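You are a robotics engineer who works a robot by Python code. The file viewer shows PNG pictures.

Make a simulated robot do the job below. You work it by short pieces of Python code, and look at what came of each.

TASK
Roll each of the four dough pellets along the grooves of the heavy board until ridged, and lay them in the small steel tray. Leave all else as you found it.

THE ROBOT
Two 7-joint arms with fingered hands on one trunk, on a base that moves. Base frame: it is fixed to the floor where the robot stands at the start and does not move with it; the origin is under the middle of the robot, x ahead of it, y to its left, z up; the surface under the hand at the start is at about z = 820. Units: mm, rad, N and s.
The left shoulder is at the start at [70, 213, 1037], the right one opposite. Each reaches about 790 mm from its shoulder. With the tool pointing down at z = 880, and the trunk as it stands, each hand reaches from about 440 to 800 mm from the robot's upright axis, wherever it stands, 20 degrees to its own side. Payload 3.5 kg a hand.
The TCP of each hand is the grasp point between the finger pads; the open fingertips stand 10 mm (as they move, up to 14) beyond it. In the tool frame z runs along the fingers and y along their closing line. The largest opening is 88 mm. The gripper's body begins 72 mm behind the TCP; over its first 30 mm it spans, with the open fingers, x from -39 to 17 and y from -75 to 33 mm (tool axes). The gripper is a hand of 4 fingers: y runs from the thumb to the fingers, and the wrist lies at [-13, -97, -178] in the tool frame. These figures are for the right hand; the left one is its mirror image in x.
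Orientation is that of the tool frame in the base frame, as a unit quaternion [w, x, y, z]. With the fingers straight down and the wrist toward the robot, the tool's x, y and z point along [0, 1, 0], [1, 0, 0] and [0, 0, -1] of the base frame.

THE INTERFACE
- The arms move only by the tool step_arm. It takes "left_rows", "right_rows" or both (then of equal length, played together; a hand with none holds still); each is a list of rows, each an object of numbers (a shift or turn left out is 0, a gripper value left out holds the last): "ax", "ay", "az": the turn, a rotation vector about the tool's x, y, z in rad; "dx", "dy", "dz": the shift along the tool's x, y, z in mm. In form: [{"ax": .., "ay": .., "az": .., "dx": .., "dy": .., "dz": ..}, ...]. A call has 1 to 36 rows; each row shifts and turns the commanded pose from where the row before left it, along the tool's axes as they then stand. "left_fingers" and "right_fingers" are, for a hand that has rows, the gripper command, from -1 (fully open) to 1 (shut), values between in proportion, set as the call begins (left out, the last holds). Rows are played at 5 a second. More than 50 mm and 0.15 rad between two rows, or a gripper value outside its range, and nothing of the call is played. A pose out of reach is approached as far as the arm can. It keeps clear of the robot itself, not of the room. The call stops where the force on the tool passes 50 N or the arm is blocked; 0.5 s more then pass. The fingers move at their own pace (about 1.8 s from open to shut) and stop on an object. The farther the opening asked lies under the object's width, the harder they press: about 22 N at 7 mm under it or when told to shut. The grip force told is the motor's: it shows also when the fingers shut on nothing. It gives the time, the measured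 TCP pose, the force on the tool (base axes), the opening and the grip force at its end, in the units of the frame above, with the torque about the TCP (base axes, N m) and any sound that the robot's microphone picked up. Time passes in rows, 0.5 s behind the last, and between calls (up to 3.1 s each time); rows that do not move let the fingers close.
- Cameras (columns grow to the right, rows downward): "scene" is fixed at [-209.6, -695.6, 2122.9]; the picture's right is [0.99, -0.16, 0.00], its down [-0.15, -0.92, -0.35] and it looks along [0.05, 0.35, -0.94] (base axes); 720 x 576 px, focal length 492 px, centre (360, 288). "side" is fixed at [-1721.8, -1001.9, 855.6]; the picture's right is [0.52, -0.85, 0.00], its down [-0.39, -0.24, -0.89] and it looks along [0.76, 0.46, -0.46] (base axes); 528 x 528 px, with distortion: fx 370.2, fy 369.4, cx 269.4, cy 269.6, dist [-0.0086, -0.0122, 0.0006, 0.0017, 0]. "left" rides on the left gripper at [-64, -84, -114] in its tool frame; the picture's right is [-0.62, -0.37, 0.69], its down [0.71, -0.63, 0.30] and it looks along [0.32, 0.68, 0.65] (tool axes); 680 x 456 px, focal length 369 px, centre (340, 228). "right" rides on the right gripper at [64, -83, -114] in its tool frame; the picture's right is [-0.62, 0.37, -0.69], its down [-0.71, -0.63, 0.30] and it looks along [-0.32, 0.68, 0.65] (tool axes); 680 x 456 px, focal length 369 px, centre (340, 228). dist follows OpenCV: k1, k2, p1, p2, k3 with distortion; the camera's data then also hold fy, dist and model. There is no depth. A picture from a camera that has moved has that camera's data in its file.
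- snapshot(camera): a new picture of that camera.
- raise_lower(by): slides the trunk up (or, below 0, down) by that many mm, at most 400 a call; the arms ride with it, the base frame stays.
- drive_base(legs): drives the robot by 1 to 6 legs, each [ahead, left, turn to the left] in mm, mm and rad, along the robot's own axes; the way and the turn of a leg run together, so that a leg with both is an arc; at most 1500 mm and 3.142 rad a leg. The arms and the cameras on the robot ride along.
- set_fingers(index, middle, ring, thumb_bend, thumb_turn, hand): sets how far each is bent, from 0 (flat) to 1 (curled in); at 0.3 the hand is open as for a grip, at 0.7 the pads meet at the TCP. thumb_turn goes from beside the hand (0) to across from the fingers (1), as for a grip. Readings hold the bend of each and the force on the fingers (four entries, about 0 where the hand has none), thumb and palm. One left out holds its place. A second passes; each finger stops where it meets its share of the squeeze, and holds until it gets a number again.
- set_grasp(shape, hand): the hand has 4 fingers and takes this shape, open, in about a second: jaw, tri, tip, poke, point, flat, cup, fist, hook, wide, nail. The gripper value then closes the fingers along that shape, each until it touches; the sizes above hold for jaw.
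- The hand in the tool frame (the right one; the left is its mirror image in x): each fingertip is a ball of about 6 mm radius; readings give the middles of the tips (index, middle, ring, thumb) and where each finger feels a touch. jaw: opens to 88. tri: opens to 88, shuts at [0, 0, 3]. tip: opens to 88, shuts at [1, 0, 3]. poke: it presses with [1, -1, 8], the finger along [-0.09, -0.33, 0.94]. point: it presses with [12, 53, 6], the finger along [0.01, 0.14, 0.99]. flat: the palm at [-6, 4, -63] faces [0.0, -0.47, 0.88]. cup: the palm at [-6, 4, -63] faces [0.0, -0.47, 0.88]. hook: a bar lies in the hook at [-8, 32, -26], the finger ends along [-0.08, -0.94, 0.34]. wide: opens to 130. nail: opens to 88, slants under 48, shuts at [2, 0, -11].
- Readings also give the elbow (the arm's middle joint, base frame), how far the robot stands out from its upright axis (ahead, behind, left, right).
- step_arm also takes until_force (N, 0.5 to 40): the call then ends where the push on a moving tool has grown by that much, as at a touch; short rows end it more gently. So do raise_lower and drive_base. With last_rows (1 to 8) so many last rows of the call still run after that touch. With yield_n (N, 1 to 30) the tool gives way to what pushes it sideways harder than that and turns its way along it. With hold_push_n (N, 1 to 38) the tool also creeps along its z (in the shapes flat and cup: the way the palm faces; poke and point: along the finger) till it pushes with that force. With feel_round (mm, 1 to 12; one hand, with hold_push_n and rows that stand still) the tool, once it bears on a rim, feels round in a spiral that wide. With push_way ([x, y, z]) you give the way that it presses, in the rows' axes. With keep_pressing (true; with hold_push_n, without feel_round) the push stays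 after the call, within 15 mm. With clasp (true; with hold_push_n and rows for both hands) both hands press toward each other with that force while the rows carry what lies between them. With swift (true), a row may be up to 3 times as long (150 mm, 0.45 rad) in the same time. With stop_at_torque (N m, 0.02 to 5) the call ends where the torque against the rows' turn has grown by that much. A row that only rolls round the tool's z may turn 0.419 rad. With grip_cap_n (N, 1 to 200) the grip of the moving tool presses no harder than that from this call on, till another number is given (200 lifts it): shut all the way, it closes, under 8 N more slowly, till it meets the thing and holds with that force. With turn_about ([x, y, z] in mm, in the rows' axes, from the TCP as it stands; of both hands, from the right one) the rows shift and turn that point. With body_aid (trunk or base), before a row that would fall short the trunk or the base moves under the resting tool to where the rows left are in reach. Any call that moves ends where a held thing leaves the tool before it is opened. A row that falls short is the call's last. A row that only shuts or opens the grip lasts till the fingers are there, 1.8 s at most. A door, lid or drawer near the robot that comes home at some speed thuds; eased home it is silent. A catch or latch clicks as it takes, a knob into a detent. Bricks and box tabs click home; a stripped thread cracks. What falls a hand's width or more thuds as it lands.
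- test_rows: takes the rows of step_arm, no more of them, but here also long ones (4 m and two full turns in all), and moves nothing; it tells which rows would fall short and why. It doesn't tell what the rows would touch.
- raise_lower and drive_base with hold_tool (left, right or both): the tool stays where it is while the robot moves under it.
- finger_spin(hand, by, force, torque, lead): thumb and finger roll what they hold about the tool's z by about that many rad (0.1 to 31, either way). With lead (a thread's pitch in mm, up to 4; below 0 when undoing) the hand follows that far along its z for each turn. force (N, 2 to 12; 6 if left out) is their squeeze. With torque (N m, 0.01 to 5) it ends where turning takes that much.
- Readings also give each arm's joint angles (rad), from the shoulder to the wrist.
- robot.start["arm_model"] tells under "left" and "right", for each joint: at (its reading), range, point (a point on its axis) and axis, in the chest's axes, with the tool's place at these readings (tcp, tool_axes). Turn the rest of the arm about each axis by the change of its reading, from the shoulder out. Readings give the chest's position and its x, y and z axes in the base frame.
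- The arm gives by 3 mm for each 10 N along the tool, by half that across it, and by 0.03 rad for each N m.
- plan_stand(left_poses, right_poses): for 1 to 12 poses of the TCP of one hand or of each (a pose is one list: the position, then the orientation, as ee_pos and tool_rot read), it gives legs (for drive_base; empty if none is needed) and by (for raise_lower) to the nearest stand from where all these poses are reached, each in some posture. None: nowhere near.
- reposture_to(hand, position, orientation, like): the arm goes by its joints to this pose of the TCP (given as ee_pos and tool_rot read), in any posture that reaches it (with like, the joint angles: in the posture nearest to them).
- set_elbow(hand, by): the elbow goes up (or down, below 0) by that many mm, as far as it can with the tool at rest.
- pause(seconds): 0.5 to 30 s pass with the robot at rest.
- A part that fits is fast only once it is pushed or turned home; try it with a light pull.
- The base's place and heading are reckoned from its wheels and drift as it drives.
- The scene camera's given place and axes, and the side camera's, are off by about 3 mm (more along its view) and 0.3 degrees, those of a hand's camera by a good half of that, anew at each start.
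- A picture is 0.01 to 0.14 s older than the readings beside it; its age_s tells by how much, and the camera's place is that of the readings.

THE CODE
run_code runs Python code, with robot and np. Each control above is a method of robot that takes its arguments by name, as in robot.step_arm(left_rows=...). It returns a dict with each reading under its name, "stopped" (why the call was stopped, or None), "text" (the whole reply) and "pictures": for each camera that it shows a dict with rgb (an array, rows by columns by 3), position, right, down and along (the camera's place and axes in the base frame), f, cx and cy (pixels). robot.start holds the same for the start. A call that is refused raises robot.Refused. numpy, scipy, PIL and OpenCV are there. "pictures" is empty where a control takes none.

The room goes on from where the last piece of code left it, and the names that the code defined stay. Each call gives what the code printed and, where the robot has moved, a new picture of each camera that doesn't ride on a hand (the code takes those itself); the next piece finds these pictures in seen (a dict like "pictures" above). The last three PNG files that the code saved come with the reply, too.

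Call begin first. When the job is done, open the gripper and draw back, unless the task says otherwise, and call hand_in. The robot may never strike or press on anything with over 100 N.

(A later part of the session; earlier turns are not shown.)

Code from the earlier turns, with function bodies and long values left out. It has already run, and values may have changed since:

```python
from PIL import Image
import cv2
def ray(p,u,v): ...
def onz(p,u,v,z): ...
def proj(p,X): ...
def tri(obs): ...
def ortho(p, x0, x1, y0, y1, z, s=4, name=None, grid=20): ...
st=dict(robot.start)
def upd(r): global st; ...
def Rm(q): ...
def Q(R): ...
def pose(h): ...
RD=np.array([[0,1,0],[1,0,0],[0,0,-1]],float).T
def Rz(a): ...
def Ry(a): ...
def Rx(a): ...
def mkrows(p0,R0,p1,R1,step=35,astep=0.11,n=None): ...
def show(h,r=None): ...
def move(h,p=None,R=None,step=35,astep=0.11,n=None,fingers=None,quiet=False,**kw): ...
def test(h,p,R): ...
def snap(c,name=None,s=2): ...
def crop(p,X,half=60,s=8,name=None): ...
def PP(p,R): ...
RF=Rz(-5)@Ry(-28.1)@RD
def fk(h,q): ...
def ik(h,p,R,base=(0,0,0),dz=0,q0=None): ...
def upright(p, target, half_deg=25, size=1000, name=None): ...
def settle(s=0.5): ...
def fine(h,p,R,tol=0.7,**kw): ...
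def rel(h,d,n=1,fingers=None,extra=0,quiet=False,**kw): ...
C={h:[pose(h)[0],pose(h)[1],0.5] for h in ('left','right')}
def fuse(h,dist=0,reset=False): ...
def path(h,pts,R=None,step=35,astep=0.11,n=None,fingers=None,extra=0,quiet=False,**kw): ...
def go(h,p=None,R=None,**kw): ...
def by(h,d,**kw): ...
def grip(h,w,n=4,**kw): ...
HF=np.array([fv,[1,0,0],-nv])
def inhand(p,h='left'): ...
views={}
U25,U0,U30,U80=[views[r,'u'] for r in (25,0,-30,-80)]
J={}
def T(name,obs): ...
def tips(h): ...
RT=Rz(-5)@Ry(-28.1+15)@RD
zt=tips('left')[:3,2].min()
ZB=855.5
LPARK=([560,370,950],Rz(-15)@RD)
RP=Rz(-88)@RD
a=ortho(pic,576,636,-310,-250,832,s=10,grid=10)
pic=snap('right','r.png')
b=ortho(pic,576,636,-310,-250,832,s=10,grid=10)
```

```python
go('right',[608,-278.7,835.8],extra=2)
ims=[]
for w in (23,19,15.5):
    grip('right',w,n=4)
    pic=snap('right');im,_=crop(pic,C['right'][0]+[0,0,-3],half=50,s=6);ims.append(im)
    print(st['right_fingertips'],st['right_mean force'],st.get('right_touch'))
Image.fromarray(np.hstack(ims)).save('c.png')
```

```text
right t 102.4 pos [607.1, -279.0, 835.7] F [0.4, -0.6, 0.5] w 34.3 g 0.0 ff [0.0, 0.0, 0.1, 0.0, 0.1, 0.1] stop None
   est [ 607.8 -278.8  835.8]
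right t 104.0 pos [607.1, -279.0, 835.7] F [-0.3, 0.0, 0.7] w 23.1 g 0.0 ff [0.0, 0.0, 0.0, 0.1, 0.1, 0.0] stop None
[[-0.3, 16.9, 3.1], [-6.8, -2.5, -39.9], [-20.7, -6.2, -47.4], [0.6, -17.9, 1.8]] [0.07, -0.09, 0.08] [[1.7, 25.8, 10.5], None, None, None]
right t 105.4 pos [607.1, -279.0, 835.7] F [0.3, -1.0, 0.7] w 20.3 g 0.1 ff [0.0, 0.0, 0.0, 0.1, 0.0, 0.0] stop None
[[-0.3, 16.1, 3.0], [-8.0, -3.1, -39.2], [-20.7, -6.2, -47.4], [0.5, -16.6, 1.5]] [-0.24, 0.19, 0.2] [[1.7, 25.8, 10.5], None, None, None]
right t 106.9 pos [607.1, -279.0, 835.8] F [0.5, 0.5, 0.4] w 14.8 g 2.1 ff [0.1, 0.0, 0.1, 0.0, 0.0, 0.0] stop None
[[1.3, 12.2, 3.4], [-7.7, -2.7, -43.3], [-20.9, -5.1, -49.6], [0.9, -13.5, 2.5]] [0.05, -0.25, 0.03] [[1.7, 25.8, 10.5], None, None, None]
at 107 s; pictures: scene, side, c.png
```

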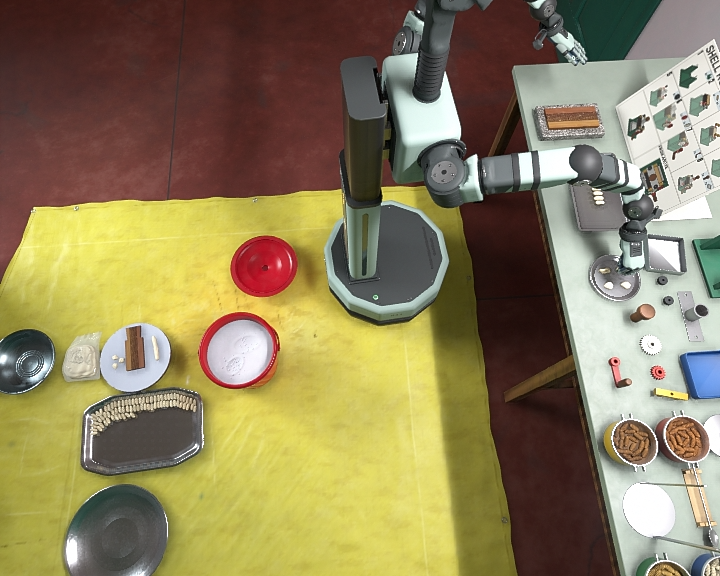

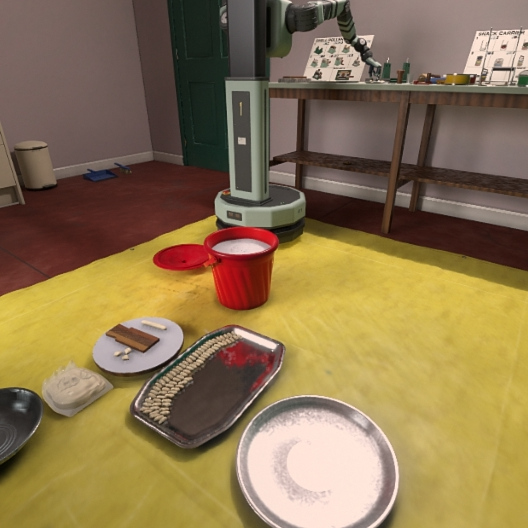

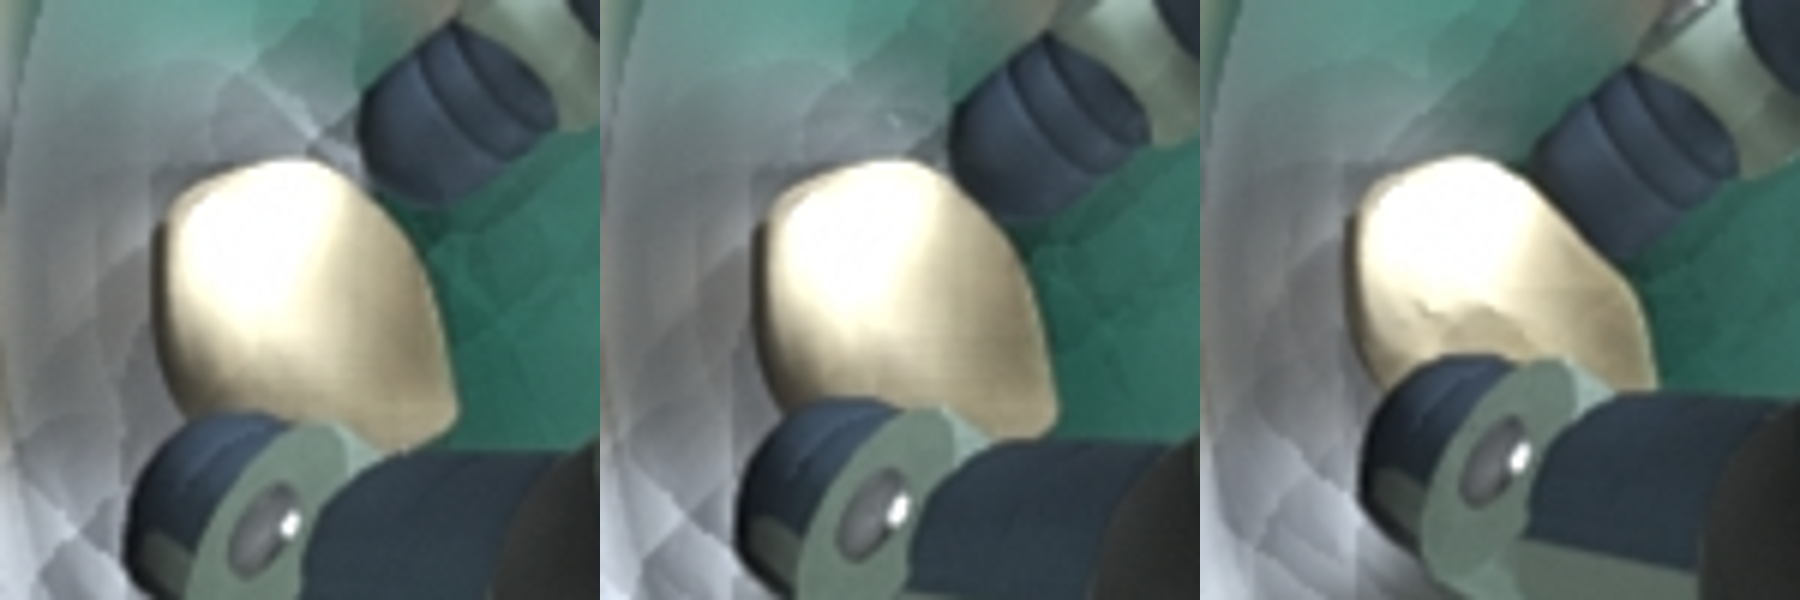

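```python
settle();show('right');print(st['right_fingertips'])
ims=[]
pic=snap('right');im,_=crop(pic,C['right'][0]+[0,0,-3],half=50,s=6);ims.append(im)
if st['right_gripper_width']>12:
    by('right',[0,0,12],step=3,extra=1)
    print(st['right_fingertips'])
    pic=snap('right');im,_=crop(pic,C['right'][0]+[0,0,-3],half=50,s=6);ims.append(im)
Image.fromarray(np.hstack(ims)).save('c.png')
```

```text
right t 107.4 pos [607.1, -279.0, 835.8] F [-0.1, -0.3, 0.0] w 14.7 g 0.6 ff [0.0, 0.0, 0.1, 0.0, 0.1, 0.0] stop None
[[1.3, 12.2, 3.4], [-8.8, -3.6, -41.8], [-21.4, -6.3, -49.1], [0.9, -13.5, 2.5]]
right t 108.7 pos [607.0, -277.5, 842.3] F [-0.1, -0.8, 0.2] w 17.0 g 0.0 ff [0.1, 0.0, 0.0, 0.1, 0.0, 0.0] stop stopped in row 4 (right hand): the held thing left the tool; the commanded pose is now the measured one
   est [ 607.  -277.5  842.3]
[[-0.7, 13.3, 3.4], [-7.4, -3.2, -40.1], [-21.4, -6.0, -46.3], [-0.3, -13.4, 1.5]]
at 109 s; pictures: scene, side, c.png
```

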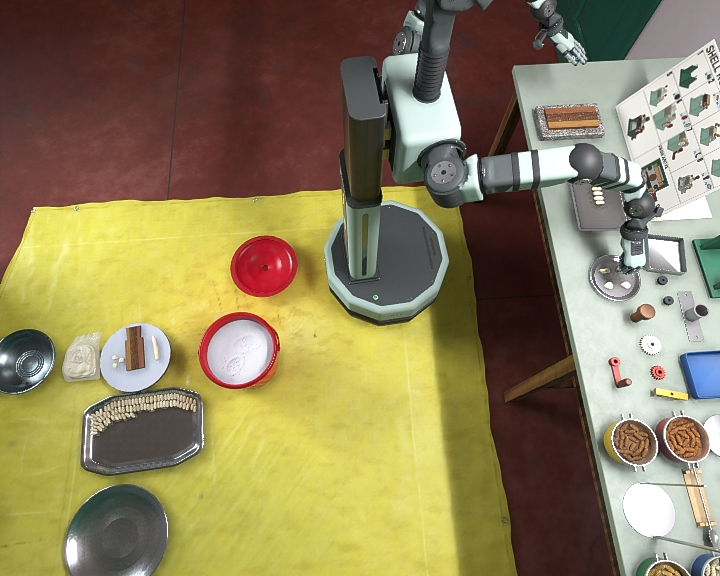

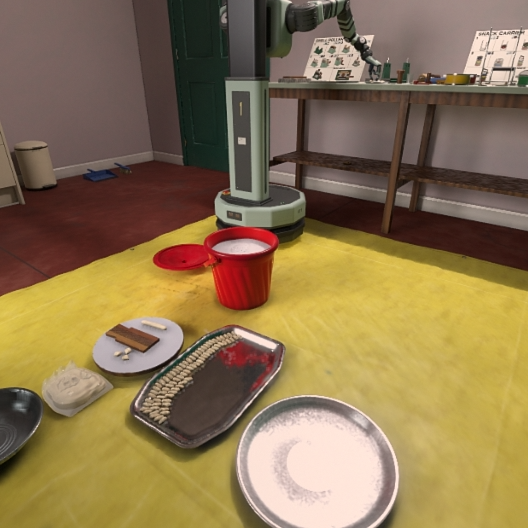

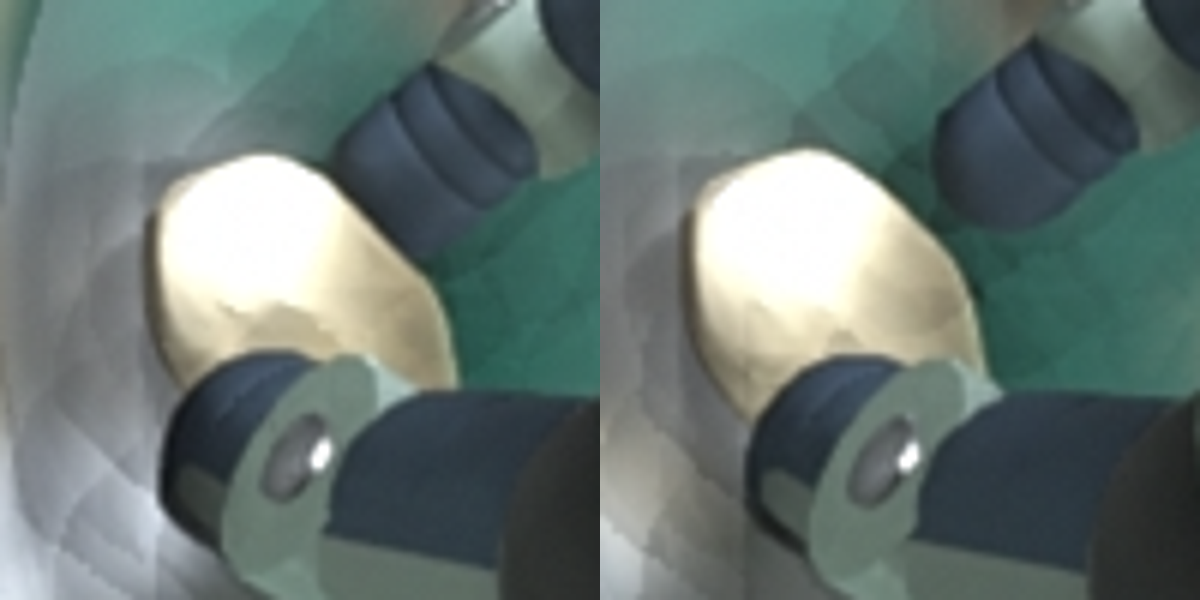

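```python
grip('right',28,n=2)
by('right',[0,0,25],step=8)
pic=snap('right');a=ortho(pic,576,636,-310,-250,832,s=10,grid=10)
Image.fromarray(a).save('a.png')
by('right',[0,0,25],step=12)
r=upd(robot.set_grasp(shape='nail',hand='right'))
ims=[]
for w in (34,24,16,10):
    grip('right',w,n=6)
    print(st['right_fingertips'],st['right_bend'])
    pic=snap('right');im,_=crop(pic,C['right'][0]+[0,0,10],half=75,s=4);ims.append(im)
Image.fromarray(np.vstack([np.hstack(ims[:2]),np.hstack(ims[2:])])).save('c.png')
```

```text
right t 109.5 pos [606.9, -277.6, 842.3] F [0.6, -0.1, 0.5] w 29.3 g 0.1 ff [0.1, 0.0, 0.0, 0.1, 0.0, 0.2] stop None
right t 110.6 pos [606.1, -277.4, 869.5] F [-0.4, 0.1, 0.4] w 29.2 g 0.0 ff [0.1, 0.0, 0.0, 0.1, 0.0, 0.0] stop None
   est [ 606.6 -277.5  868.1]
right t 111.6 pos [604.5, -278.0, 892.7] F [0.9, 0.1, -0.4] w 29.2 g 0.1 ff [0.0, 0.0, 0.0, 0.0, 0.1, 0.1] stop None
   est [ 606.  -277.6  893. ]
right t 115.2 pos [604.8, -277.9, 892.6] F [-0.2, -0.3, -0.7] w 34.6 g 0.1 ff [0.1, 0.0, 0.0, 0.0, 0.1, 0.0] stop None
[[0.7, 23.0, -11.7], [-6.9, -3.5, -38.9], [-21.4, -6.0, -46.3], [1.6, -24.2, -10.9]] [0.63, 0.93, 0.95, 0.43, 1.0]
right t 117.2 pos [604.8, -277.9, 892.6] F [1.0, 0.8, -0.3] w 24.8 g 0.1 ff [0.1, 0.0, 0.1, 0.0, 0.0, 0.0] stop None
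[[2.3, 17.6, -9.6], [-6.9, -3.5, -38.9], [-21.4, -6.0, -46.3], [1.1, -18.5, -9.9]] [0.7, 0.93, 0.95, 0.5, 1.0]
right t 119.4 pos [604.8, -277.9, 892.6] F [1.2, 0.1, -0.3] w 17.4 g 0.2 ff [0.0, 0.0, 0.0, 0.0, 0.0, 0.1] stop None
[[3.4, 14.4, -11.2], [-7.4, -2.9, -39.9], [-21.1, -6.5, -47.7], [2.1, -15.5, -11.5]] [0.72, 0.93, 0.95, 0.5, 1.0]
right t 121.6 pos [604.8, -277.9, 892.6] F [-0.2, 0.0, 0.1] w 9.4 g 0.0 ff [0.0, 0.0, 0.0, 0.0, 0.0, 0.0] stop None
[[2.0, 11.5, -10.3], [-7.4, -2.9, -39.9], [-21.1, -6.5, -47.7], [2.1, -11.7, -10.8]] [0.73, 0.93, 0.95, 0.5, 1.0]
at 122 s; pictures: scene, side, a.png, c.png
```

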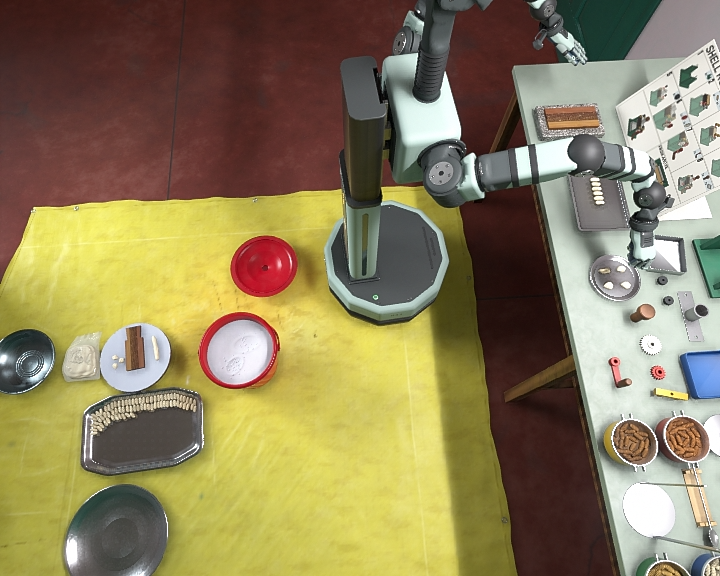

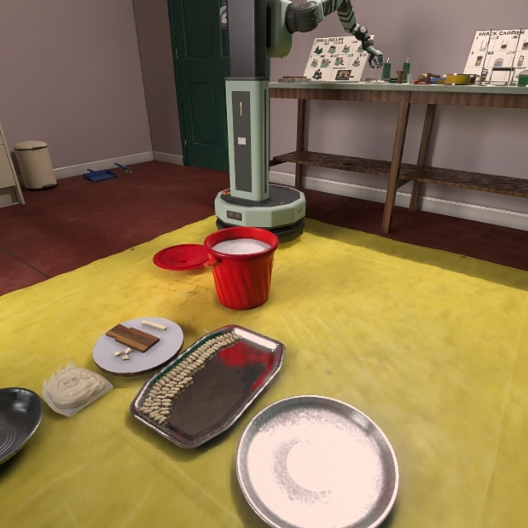

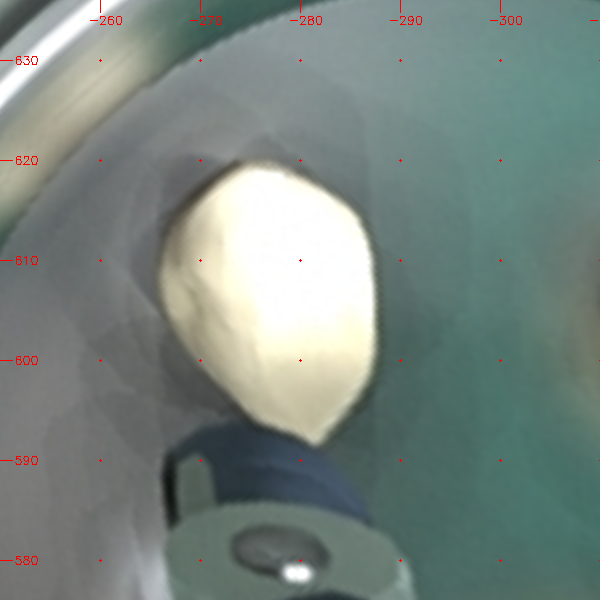

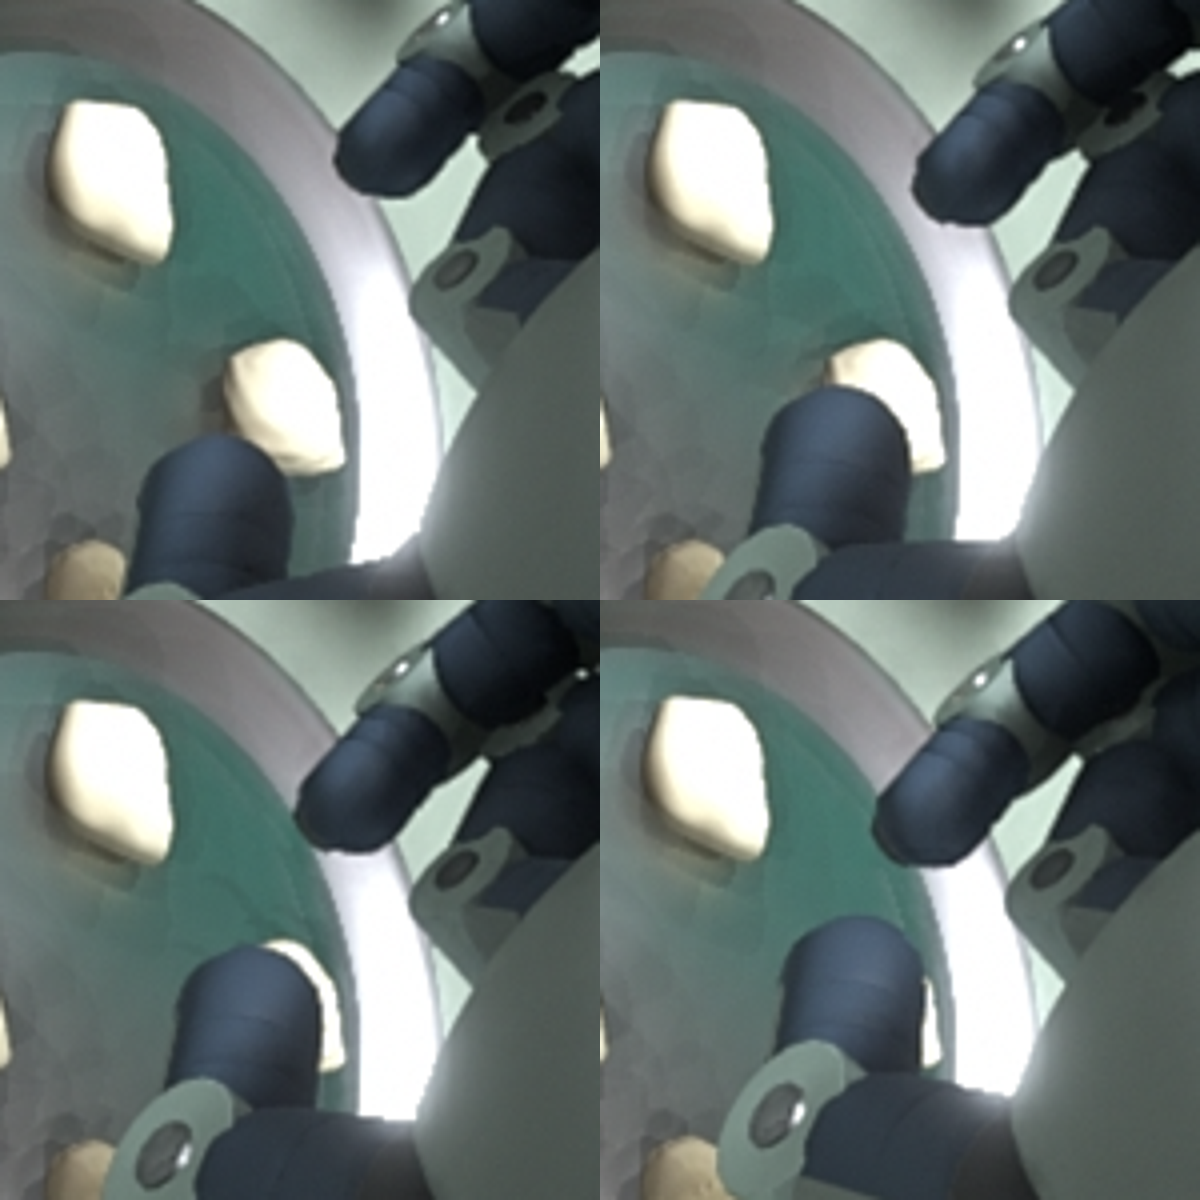

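```python
grip('right',27,n=4)
def tipmid(h):
    t=np.array(st[h+'_fingertips']);return (t[0]+t[3])/2
print(tipmid('right'))
def tcp_for(h,X,R): return np.array(X,float)-R@tipmid(h)
RP=Rz(-88)@RD
go('right',tcp_for('right',[607.5,-278,855],RP),RP,extra=2,step=15)
go('right',tcp_for('right',[607.5,-278,836],RP),RP,extra=2,step=5)
for i in range(8):
    by('right',[0,0,-0.7],quiet=True,extra=1)
    ff=st['right_finger forces'];print(tips('right')[[0,3],2],ff)
    if max(ff)>0.4: break
pic=snap('right','r.png')
```

```text
right t 123.0 pos [604.8, -277.9, 892.6] F [-0.2, 0.4, 0.7] w 26.5 g 0.2 ff [0.0, 0.0, 0.0, 0.0, 0.1, 0.0] stop None
[  1.    -0.2  -10.25]
right t 124.3 pos [606.9, -277.0, 843.7] F [0.3, -0.1, 0.0] w 26.5 g 0.0 ff [0.1, 0.0, 0.0, 0.0, 0.1, 0.0] stop None
   est [ 606.6 -277.9  844.5]
right t 125.6 pos [608.7, -279.6, 826.6] F [0.2, 0.9, 0.2] w 26.5 g 0.1 ff [0.0, 0.0, 0.0, 0.0, 0.0, 0.0] stop None
   est [ 607.  -278.6  826. ]
[835.21 836.13] [0.0, 0.0, 0.0, 0.0, 0.1, 0.0]
[834.56 835.49] [0.0, 0.0, 0.0, 0.0, 0.0, 0.0]
[833.69 834.63] [0.1, 0.1, 0.0, 0.0, 0.0, 0.1]
[832.84 833.78] [0.1, 0.0, 0.1, 0.0, 0.0, 0.1]
[832.07 833.01] [0.1, 0.1, 0.1, 0.0, 0.5, 0.0]
at 128 s; pictures: scene, side, r.png
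```

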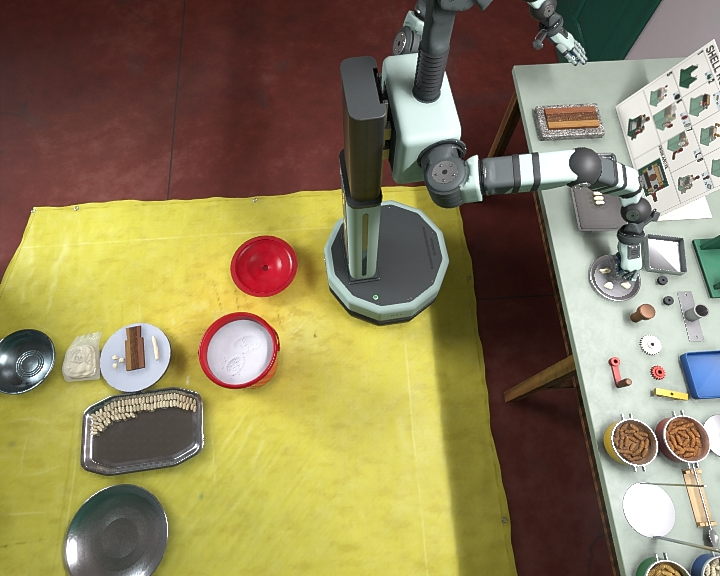

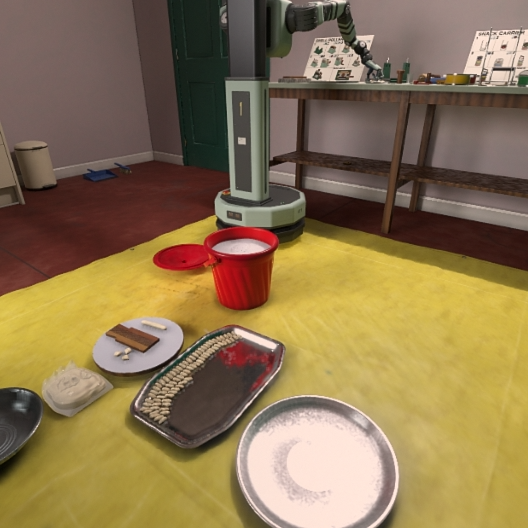

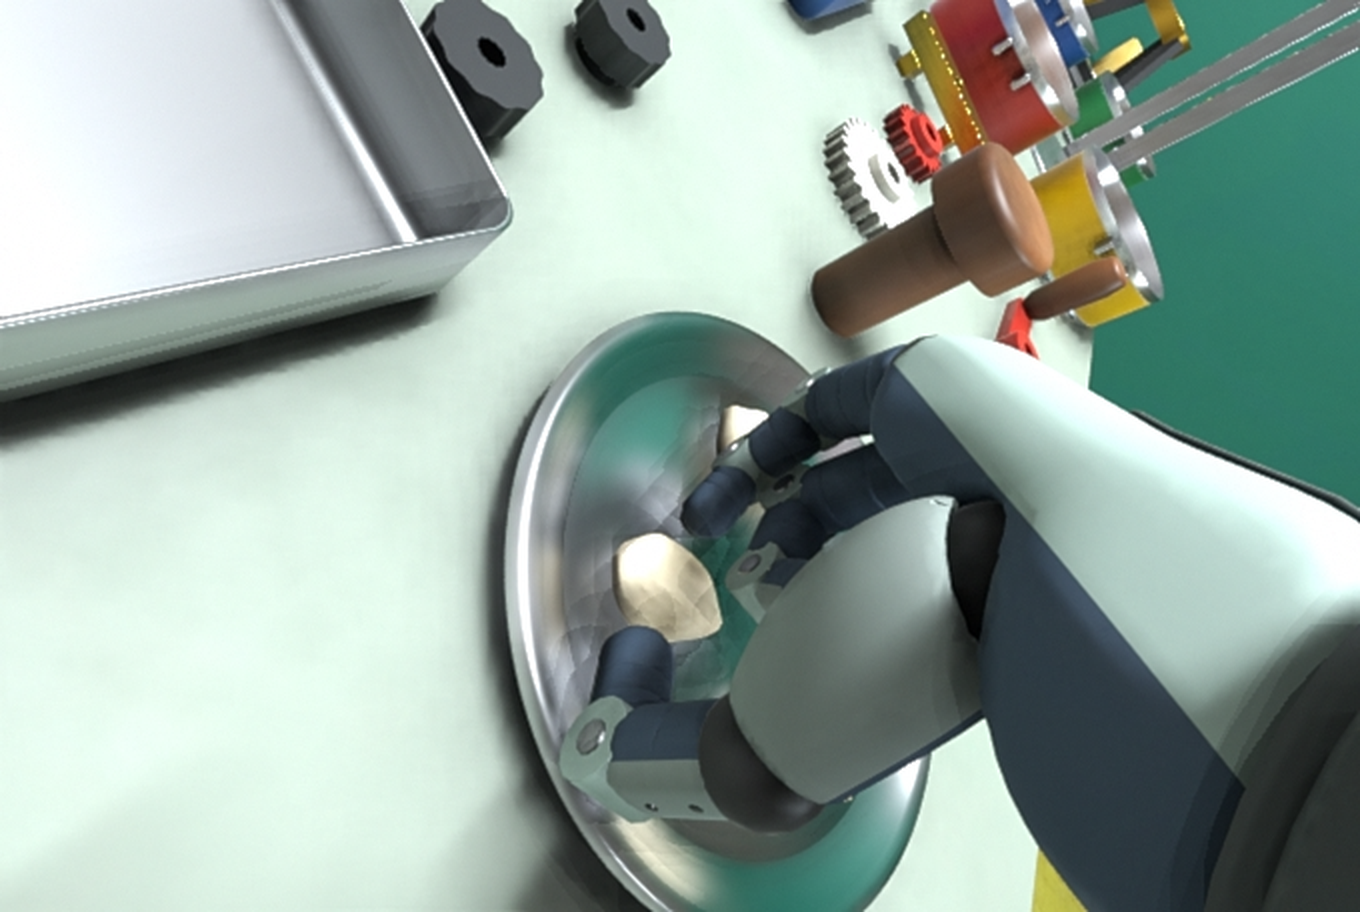

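```python
def gcrop(h,half=50,s=6):
    pic=snap(h);return crop(pic,C[h][0]+C[h][1]@tipmid(h),half=half,s=s)[0]
ims=[]
grip('right',12,n=4,grip_cap_n=1);print(st['right_fingertips']);ims.append(gcrop('right'))
settle(1);show('right');print(st['right_fingertips'])
by('right',[0,0,8],step=2,extra=1);print(st['right_fingertips']);ims.append(gcrop('right'))
Image.fromarray(np.hstack(ims)).save('c.png')
```

```text
right t 129.9 pos [607.2, -277.9, 821.9] F [0.3, -0.7, -0.3] w 14.4 g 1.0 ff [0.0, 0.1, 0.0, 0.0, 0.2, 0.1] stop None
[[2.7, 11.5, -11.4], [-7.2, -2.0, -40.8], [-21.8, -6.5, -47.3], [2.2, -16.0, -12.1]]
right t 130.9 pos [607.3, -277.9, 822.0] F [-0.3, -0.6, 0.4] w 14.4 g 1.7 ff [0.0, 0.1, 0.0, 0.0, 0.1, 0.0] stop None
[[2.7, 11.5, -11.4], [-7.2, -2.0, -40.8], [-21.8, -6.5, -47.3], [2.2, -16.0, -12.1]]
right t 132.0 pos [606.7, -280.0, 830.2] F [-0.3, 0.4, -0.4] w 14.4 g 0.8 ff [0.0, 0.0, 0.1, 0.0, 0.0, 0.0] stop None
   est [ 607.2 -279.1  830.2]
[[2.7, 11.5, -11.4], [-7.2, -2.0, -40.8], [-21.8, -6.5, -47.3], [2.2, -16.0, -12.1]]
at 132 s; pictures: scene, side, c.png
```

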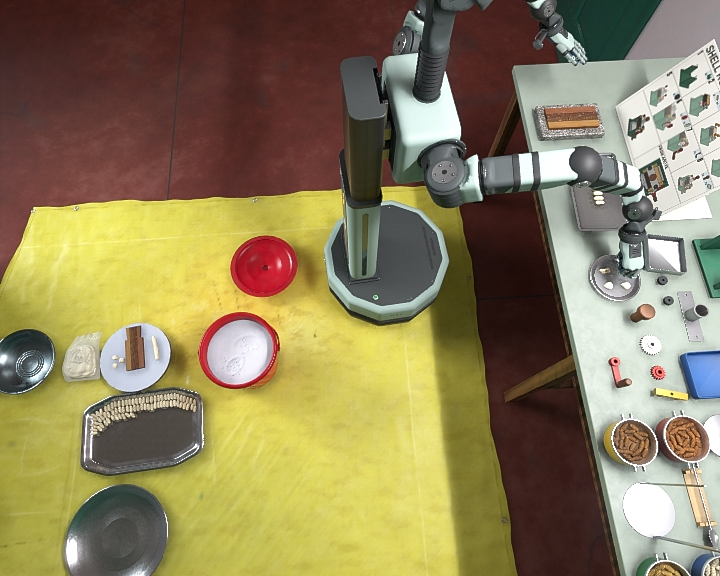

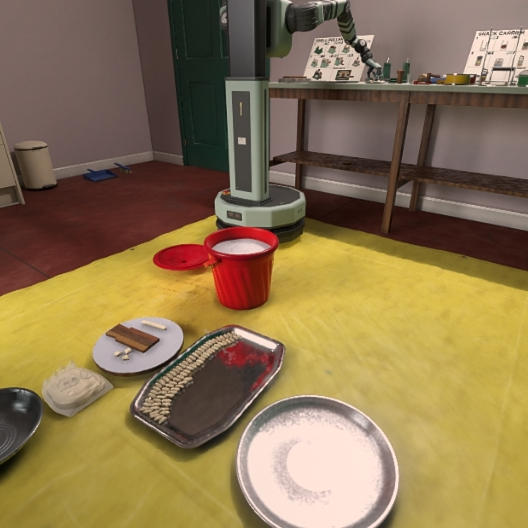

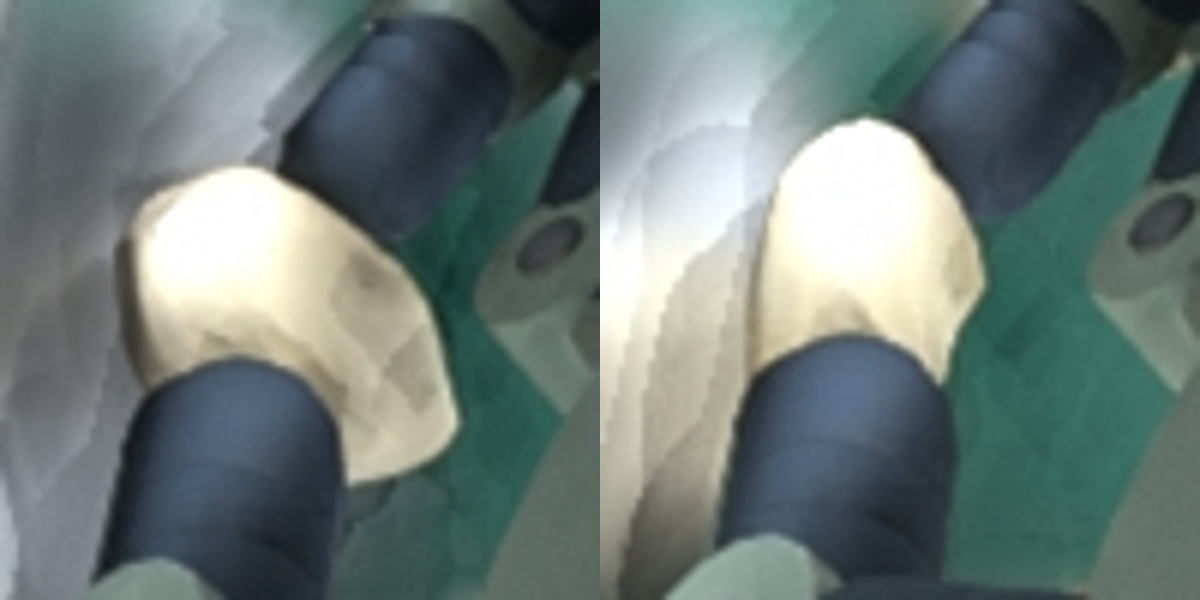

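```python
ims=[gcrop('right',70,4)]
by('right',[1.5,0,-4],step=2,extra=1);ims.append(gcrop('right',70,4))
by('right',[0,0,-3.5],step=2,extra=1);ims.append(gcrop('right',70,4))
Image.fromarray(np.hstack(ims)).save('c.png')
```

```text
right t 132.9 pos [609.1, -279.5, 826.7] F [0.7, -0.6, 1.2] w 14.4 g 1.0 ff [0.1, 0.0, 0.1, 0.1, 0.0, 0.0] stop None
   est [ 608.8 -279.1  826.3]
right t 133.6 pos [609.7, -278.3, 822.1] F [0.5, 0.7, 0.2] w 14.4 g 0.8 ff [0.1, 0.0, 0.0, 0.0, 0.0, 0.0] stop None
   est [ 608.9 -279.   822.7]
at 134 s; pictures: scene, side, c.png
```

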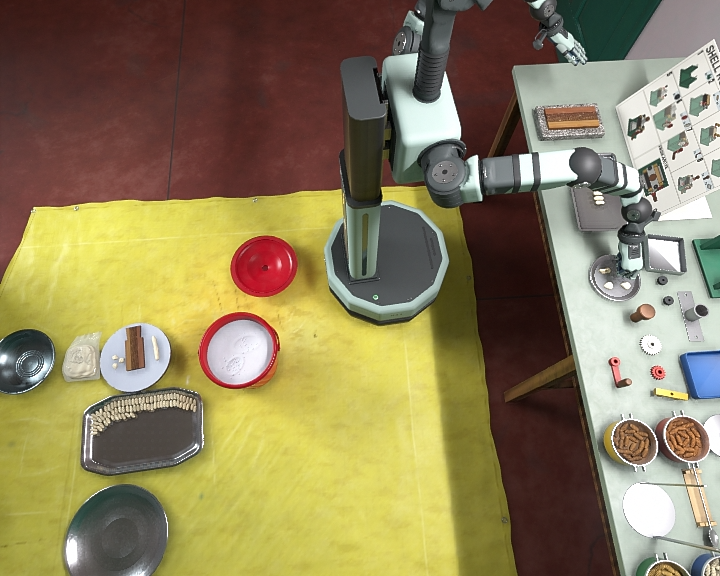

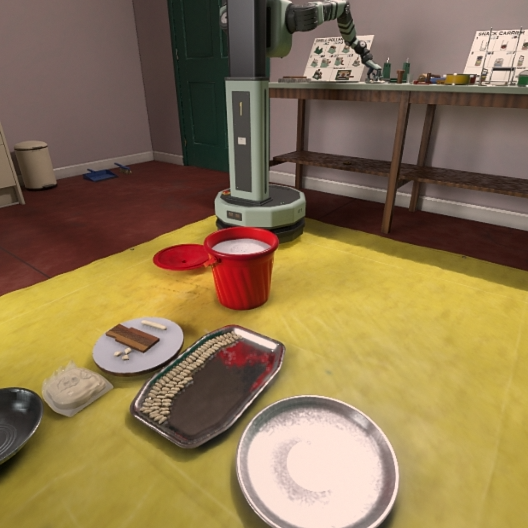

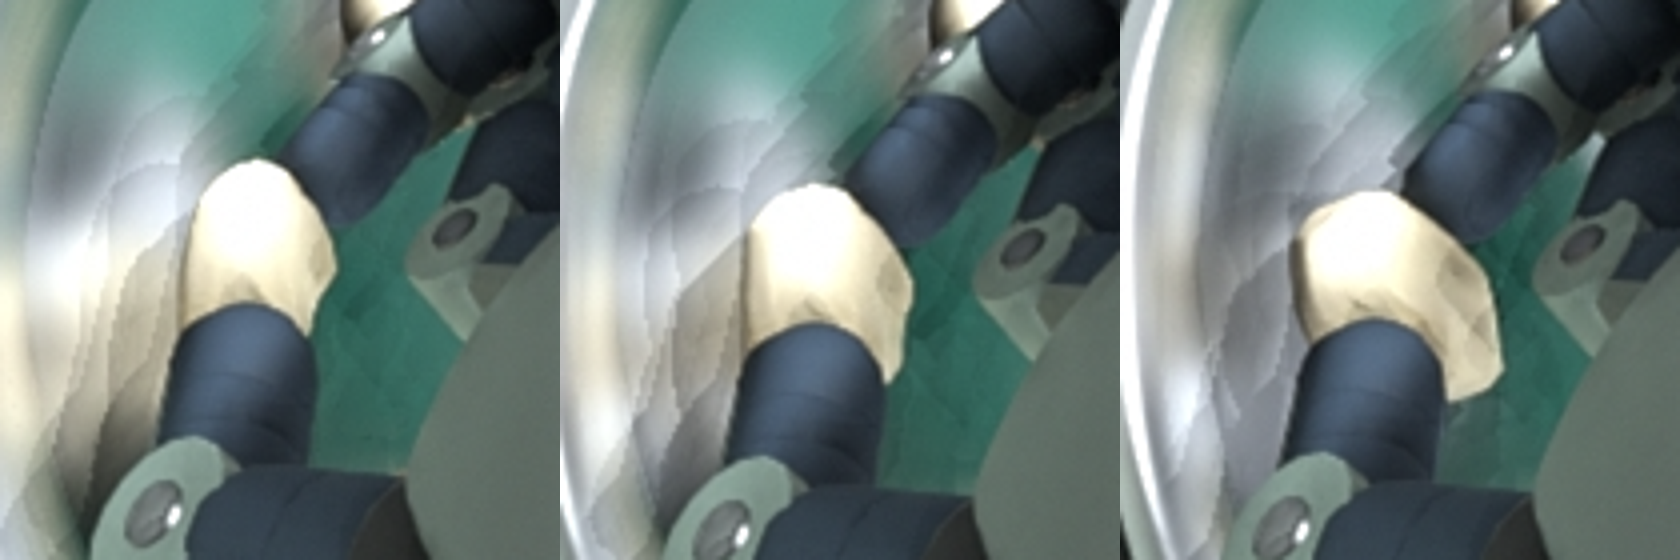

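```python
grip('right',27,n=3)
by('right',[0,0,30],step=8,quiet=True)
pic=snap('right');a=ortho(pic,576,636,-310,-250,832,s=10,grid=10)
by('right',[0,0,35],step=15,quiet=True)
pic=snap('right');b=ortho(pic,576,636,-310,-250,832,s=10,grid=10)
Image.fromarray(np.hstack([a,b])).save('a.png')
r=upd(robot.set_grasp(shape='tri',hand='right'))
ims=[]
for w in (30,14):
    grip('right',w,n=6)
    print(st['right_fingertips'],st['right_bend'])
    ims.append(gcrop('right',75,4))
grip('right',30,n=3)
Image.fromarray(np.hstack(ims)).save('c.png')
```

```text
right t 134.8 pos [609.7, -278.3, 821.9] F [0.0, -0.4, 0.3] w 27.0 g 0.1 ff [0.0, 0.1, 0.1, 0.1, 0.1, 0.0] stop None
right t 140.4 pos [609.7, -278.0, 889.2] F [0.4, 0.7, -0.6] w 30.9 g 0.0 ff [0.0, 0.0, 0.1, 0.0, 0.0, 0.0] stop None
[[7.7, 21.2, 3.0], [-7.3, 22.0, 3.4], [-20.6, -5.8, -45.7], [-0.8, -21.3, 2.8]] [0.56, 0.56, 0.95, 0.56, 1.0]
right t 142.4 pos [609.7, -278.0, 889.1] F [1.0, 0.0, -0.1] w 13.8 g 0.1 ff [0.0, 0.0, 0.0, 0.1, 0.0, 0.1] stop None
[[6.8, 13.2, 3.3], [-6.8, 13.2, 3.0], [-20.6, -5.8, -45.7], [0.3, -14.0, 2.7]] [0.64, 0.64, 0.95, 0.64, 1.0]
right t 143.8 pos [609.7, -278.0, 889.1] F [0.8, 0.2, 0.3] w 28.6 g 0.2 ff [0.1, 0.0, 0.0, 0.1, 0.0, 0.1] stop None
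at 144 s; pictures: scene, side, a.png, c.png
```

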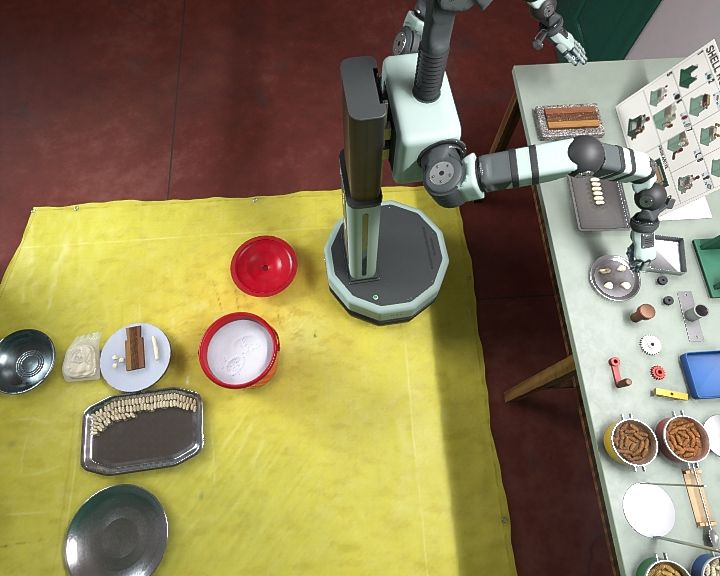

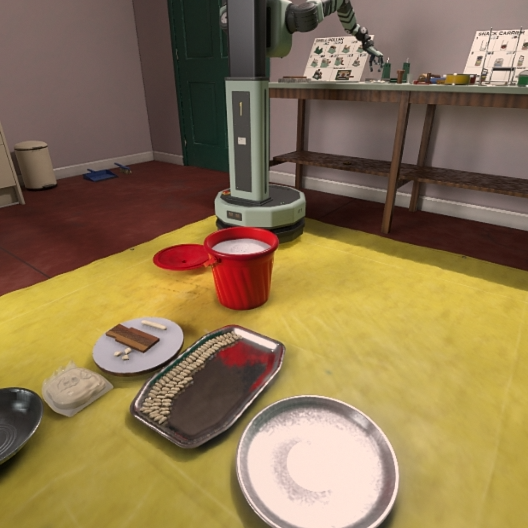

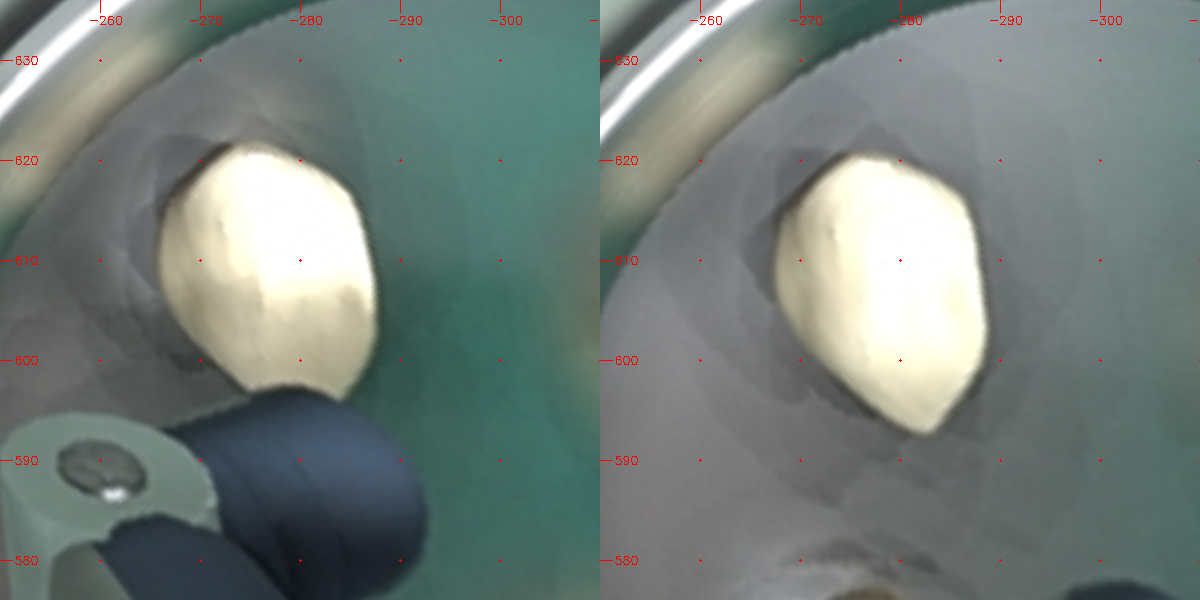

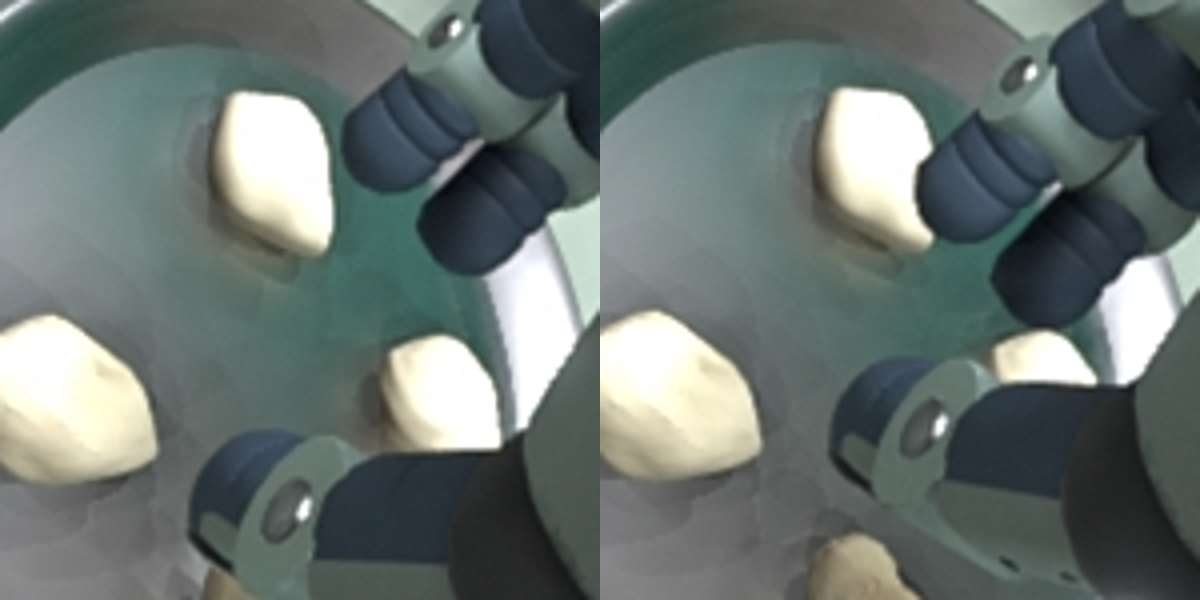

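```python
def tipmid(h):
    t=np.array(st[h+'_fingertips'])
    return ((t[0]+t[1])/2+t[3])/2 if st[h+'_shape']=='tri' else (t[0]+t[3])/2
def touchdown(h,n=8,d=0.7,thr=0.35):
    for i in range(n):
        by(h,[0,0,-d],quiet=True,extra=1)
        ff=st[h+'_finger forces']
        if max(ff)>thr: break
    print('touch',tips(h)[:,2],ff,i)
RP=Rz(-82)@RD
go('right',tcp_for('right',[608.5,-277.8,852],RP),RP,extra=2,step=15,quiet=True)
go('right',tcp_for('right',[608.5,-277.8,835],RP),RP,extra=2,step=5)
touchdown('right',5)
by('right',[0,0,0.5],quiet=True)
ims=[gcrop('right')]
grip('right',10,n=4,grip_cap_n=1);print(st['right_fingertips']);ims.append(gcrop('right'))
by('right',[0,0,8],step=2,extra=1);print(st['right_fingertips']);ims.append(gcrop('right'))
Image.fromarray(np.hstack(ims)).save('c.png')
```

```text
right t 146.2 pos [609.4, -278.4, 837.5] F [-0.2, 1.4, -1.1] w 28.6 g 0.0 ff [0.1, 0.1, 0.1, 0.0, 0.0, 0.1] stop None
   est [ 608.6 -277.8  838.1]
touch [831.46 830.6  879.8  830.66] [0.0, 0.1, 0.0, 0.1, 0.0, 0.0] 4
right t 150.8 pos [608.4, -278.6, 836.1] F [0.4, 0.0, 0.2] w 12.5 g 1.5 ff [0.1, 0.0, 0.1, 0.1, 0.1, 0.0] stop None
[[7.0, 11.0, 2.6], [-6.5, 11.5, 2.2], [-21.3, -5.7, -48.1], [0.1, -11.9, 2.4]]
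right t 152.0 pos [608.9, -278.3, 843.6] F [0.3, -0.1, -0.8] w 11.4 g 1.3 ff [0.1, 0.0, 0.0, 0.0, 0.0, 0.1] stop None
   est [ 608.7 -278.3  843.1]
[[6.3, 10.1, 2.9], [-6.5, 11.5, 2.2], [-21.3, -5.7, -48.1], [0.1, -10.6, 1.5]]
at 152 s; pictures: scene, side, c.png
```

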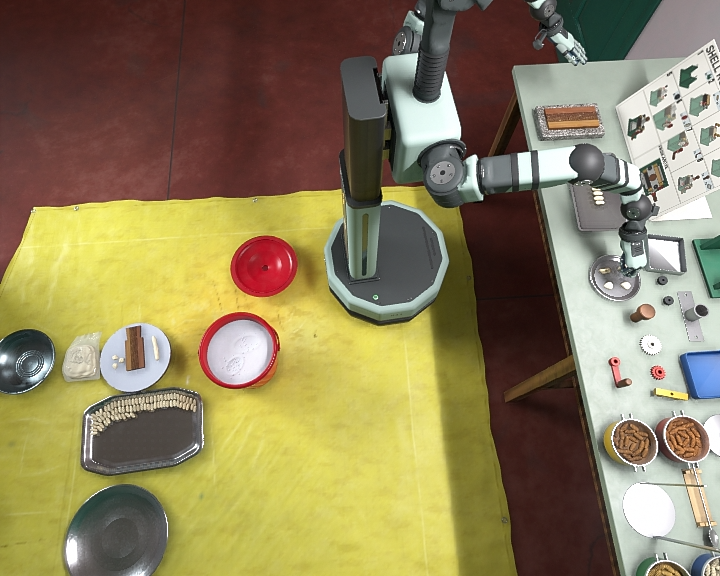

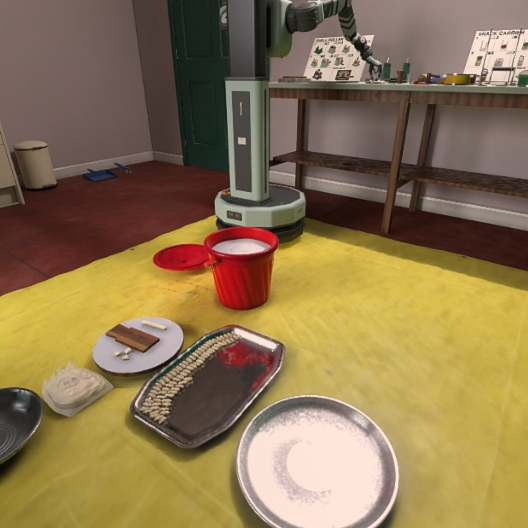

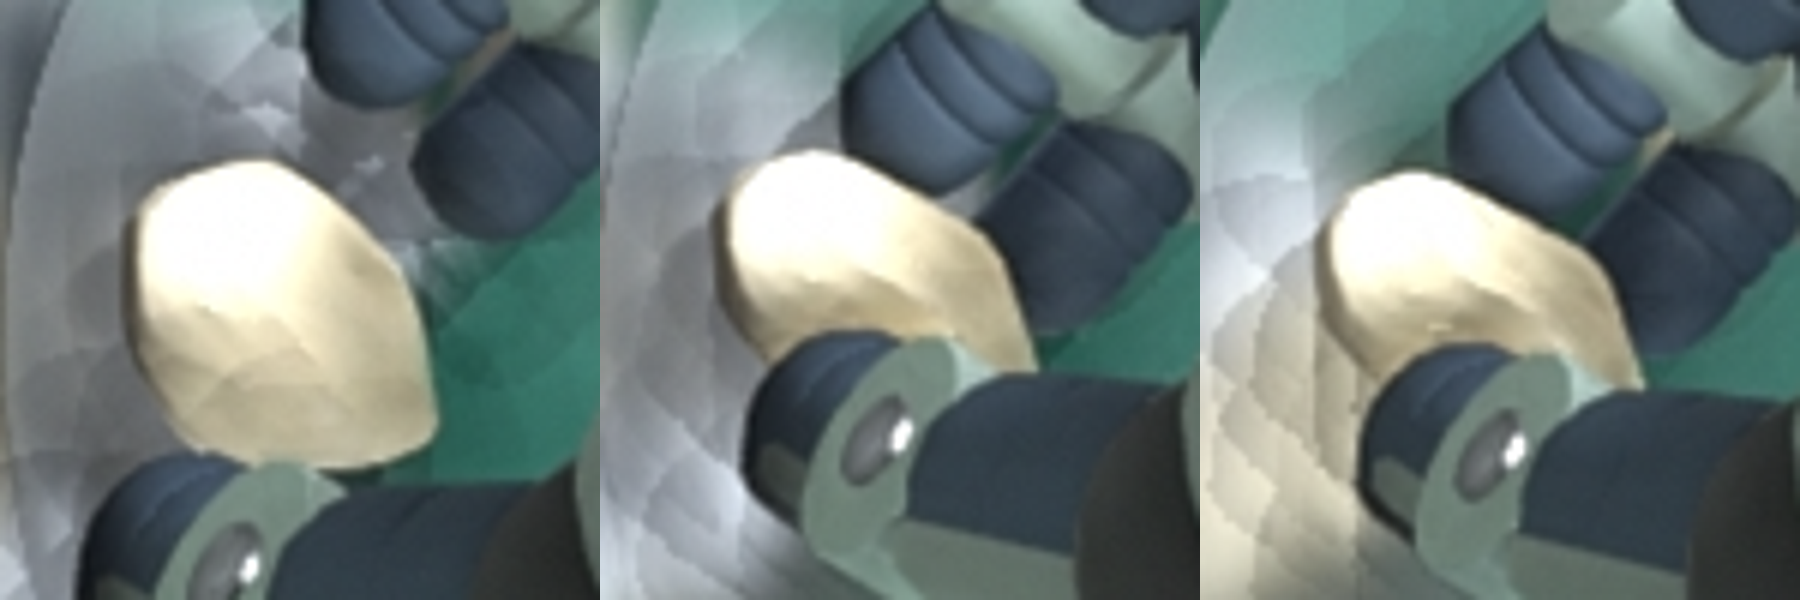

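```python
def cl(x): return 243.0-(x-534)*0.0875   # centre line of the grooves
r=by('right',[0,0,16],step=6)
ims=[gcrop('right')]
RB=Rz(-5+10)@RD
if not r['stopped'] and st['right_grasp_force']>0.3:
    r=go('right',[585,-100,862],Rz(-50)@RD,step=25,astep=0.08)
    if not r['stopped']:
        r=go('right',[570,120,876],Rz(-5)@RD,step=25,astep=0.08)
    if not r['stopped']:
        r=go('right',tcp_for('right',[562,cl(562),ZB+16],RB),RB,step=20,astep=0.08,extra=1)
    ims.append(gcrop('right'))
    snap('left','l.png');pic=snap('right','r.png')
Image.fromarray(np.hstack(ims)).save('c.png')
```

```text
right t 152.9 pos [609.5, -278.6, 858.1] F [-0.5, 0.2, -0.8] w 11.4 g 1.0 ff [0.0, 0.1, 0.0, 0.0, 0.1, 0.1] stop None
   est [ 608.8 -278.3  859. ]
right t 155.0 pos [584.8, -100.0, 863.3] F [0.1, 0.7, -0.3] w 11.4 g 1.3 ff [0.0, 0.1, 0.1, 0.0, 0.0, 0.0] stop None
   est [ 584.8 -100.   863.1]
right t 157.8 pos [571.7, 121.4, 875.4] F [0.4, 0.4, -0.3] w 11.4 g 0.7 ff [0.1, 0.0, 0.1, 0.1, 0.0, 0.1] stop None
   est [571.6 121.3 875.4]
right t 159.6 pos [562.1, 239.4, 874.3] F [-0.4, 0.3, -1.4] w 11.4 g 1.1 ff [0.0, 0.0, 0.0, 0.0, 0.1, 0.0] stop None
   est [562.2 239.7 874.2]
at 160 s; pictures: scene, side, l.png, r.png, c.png
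```

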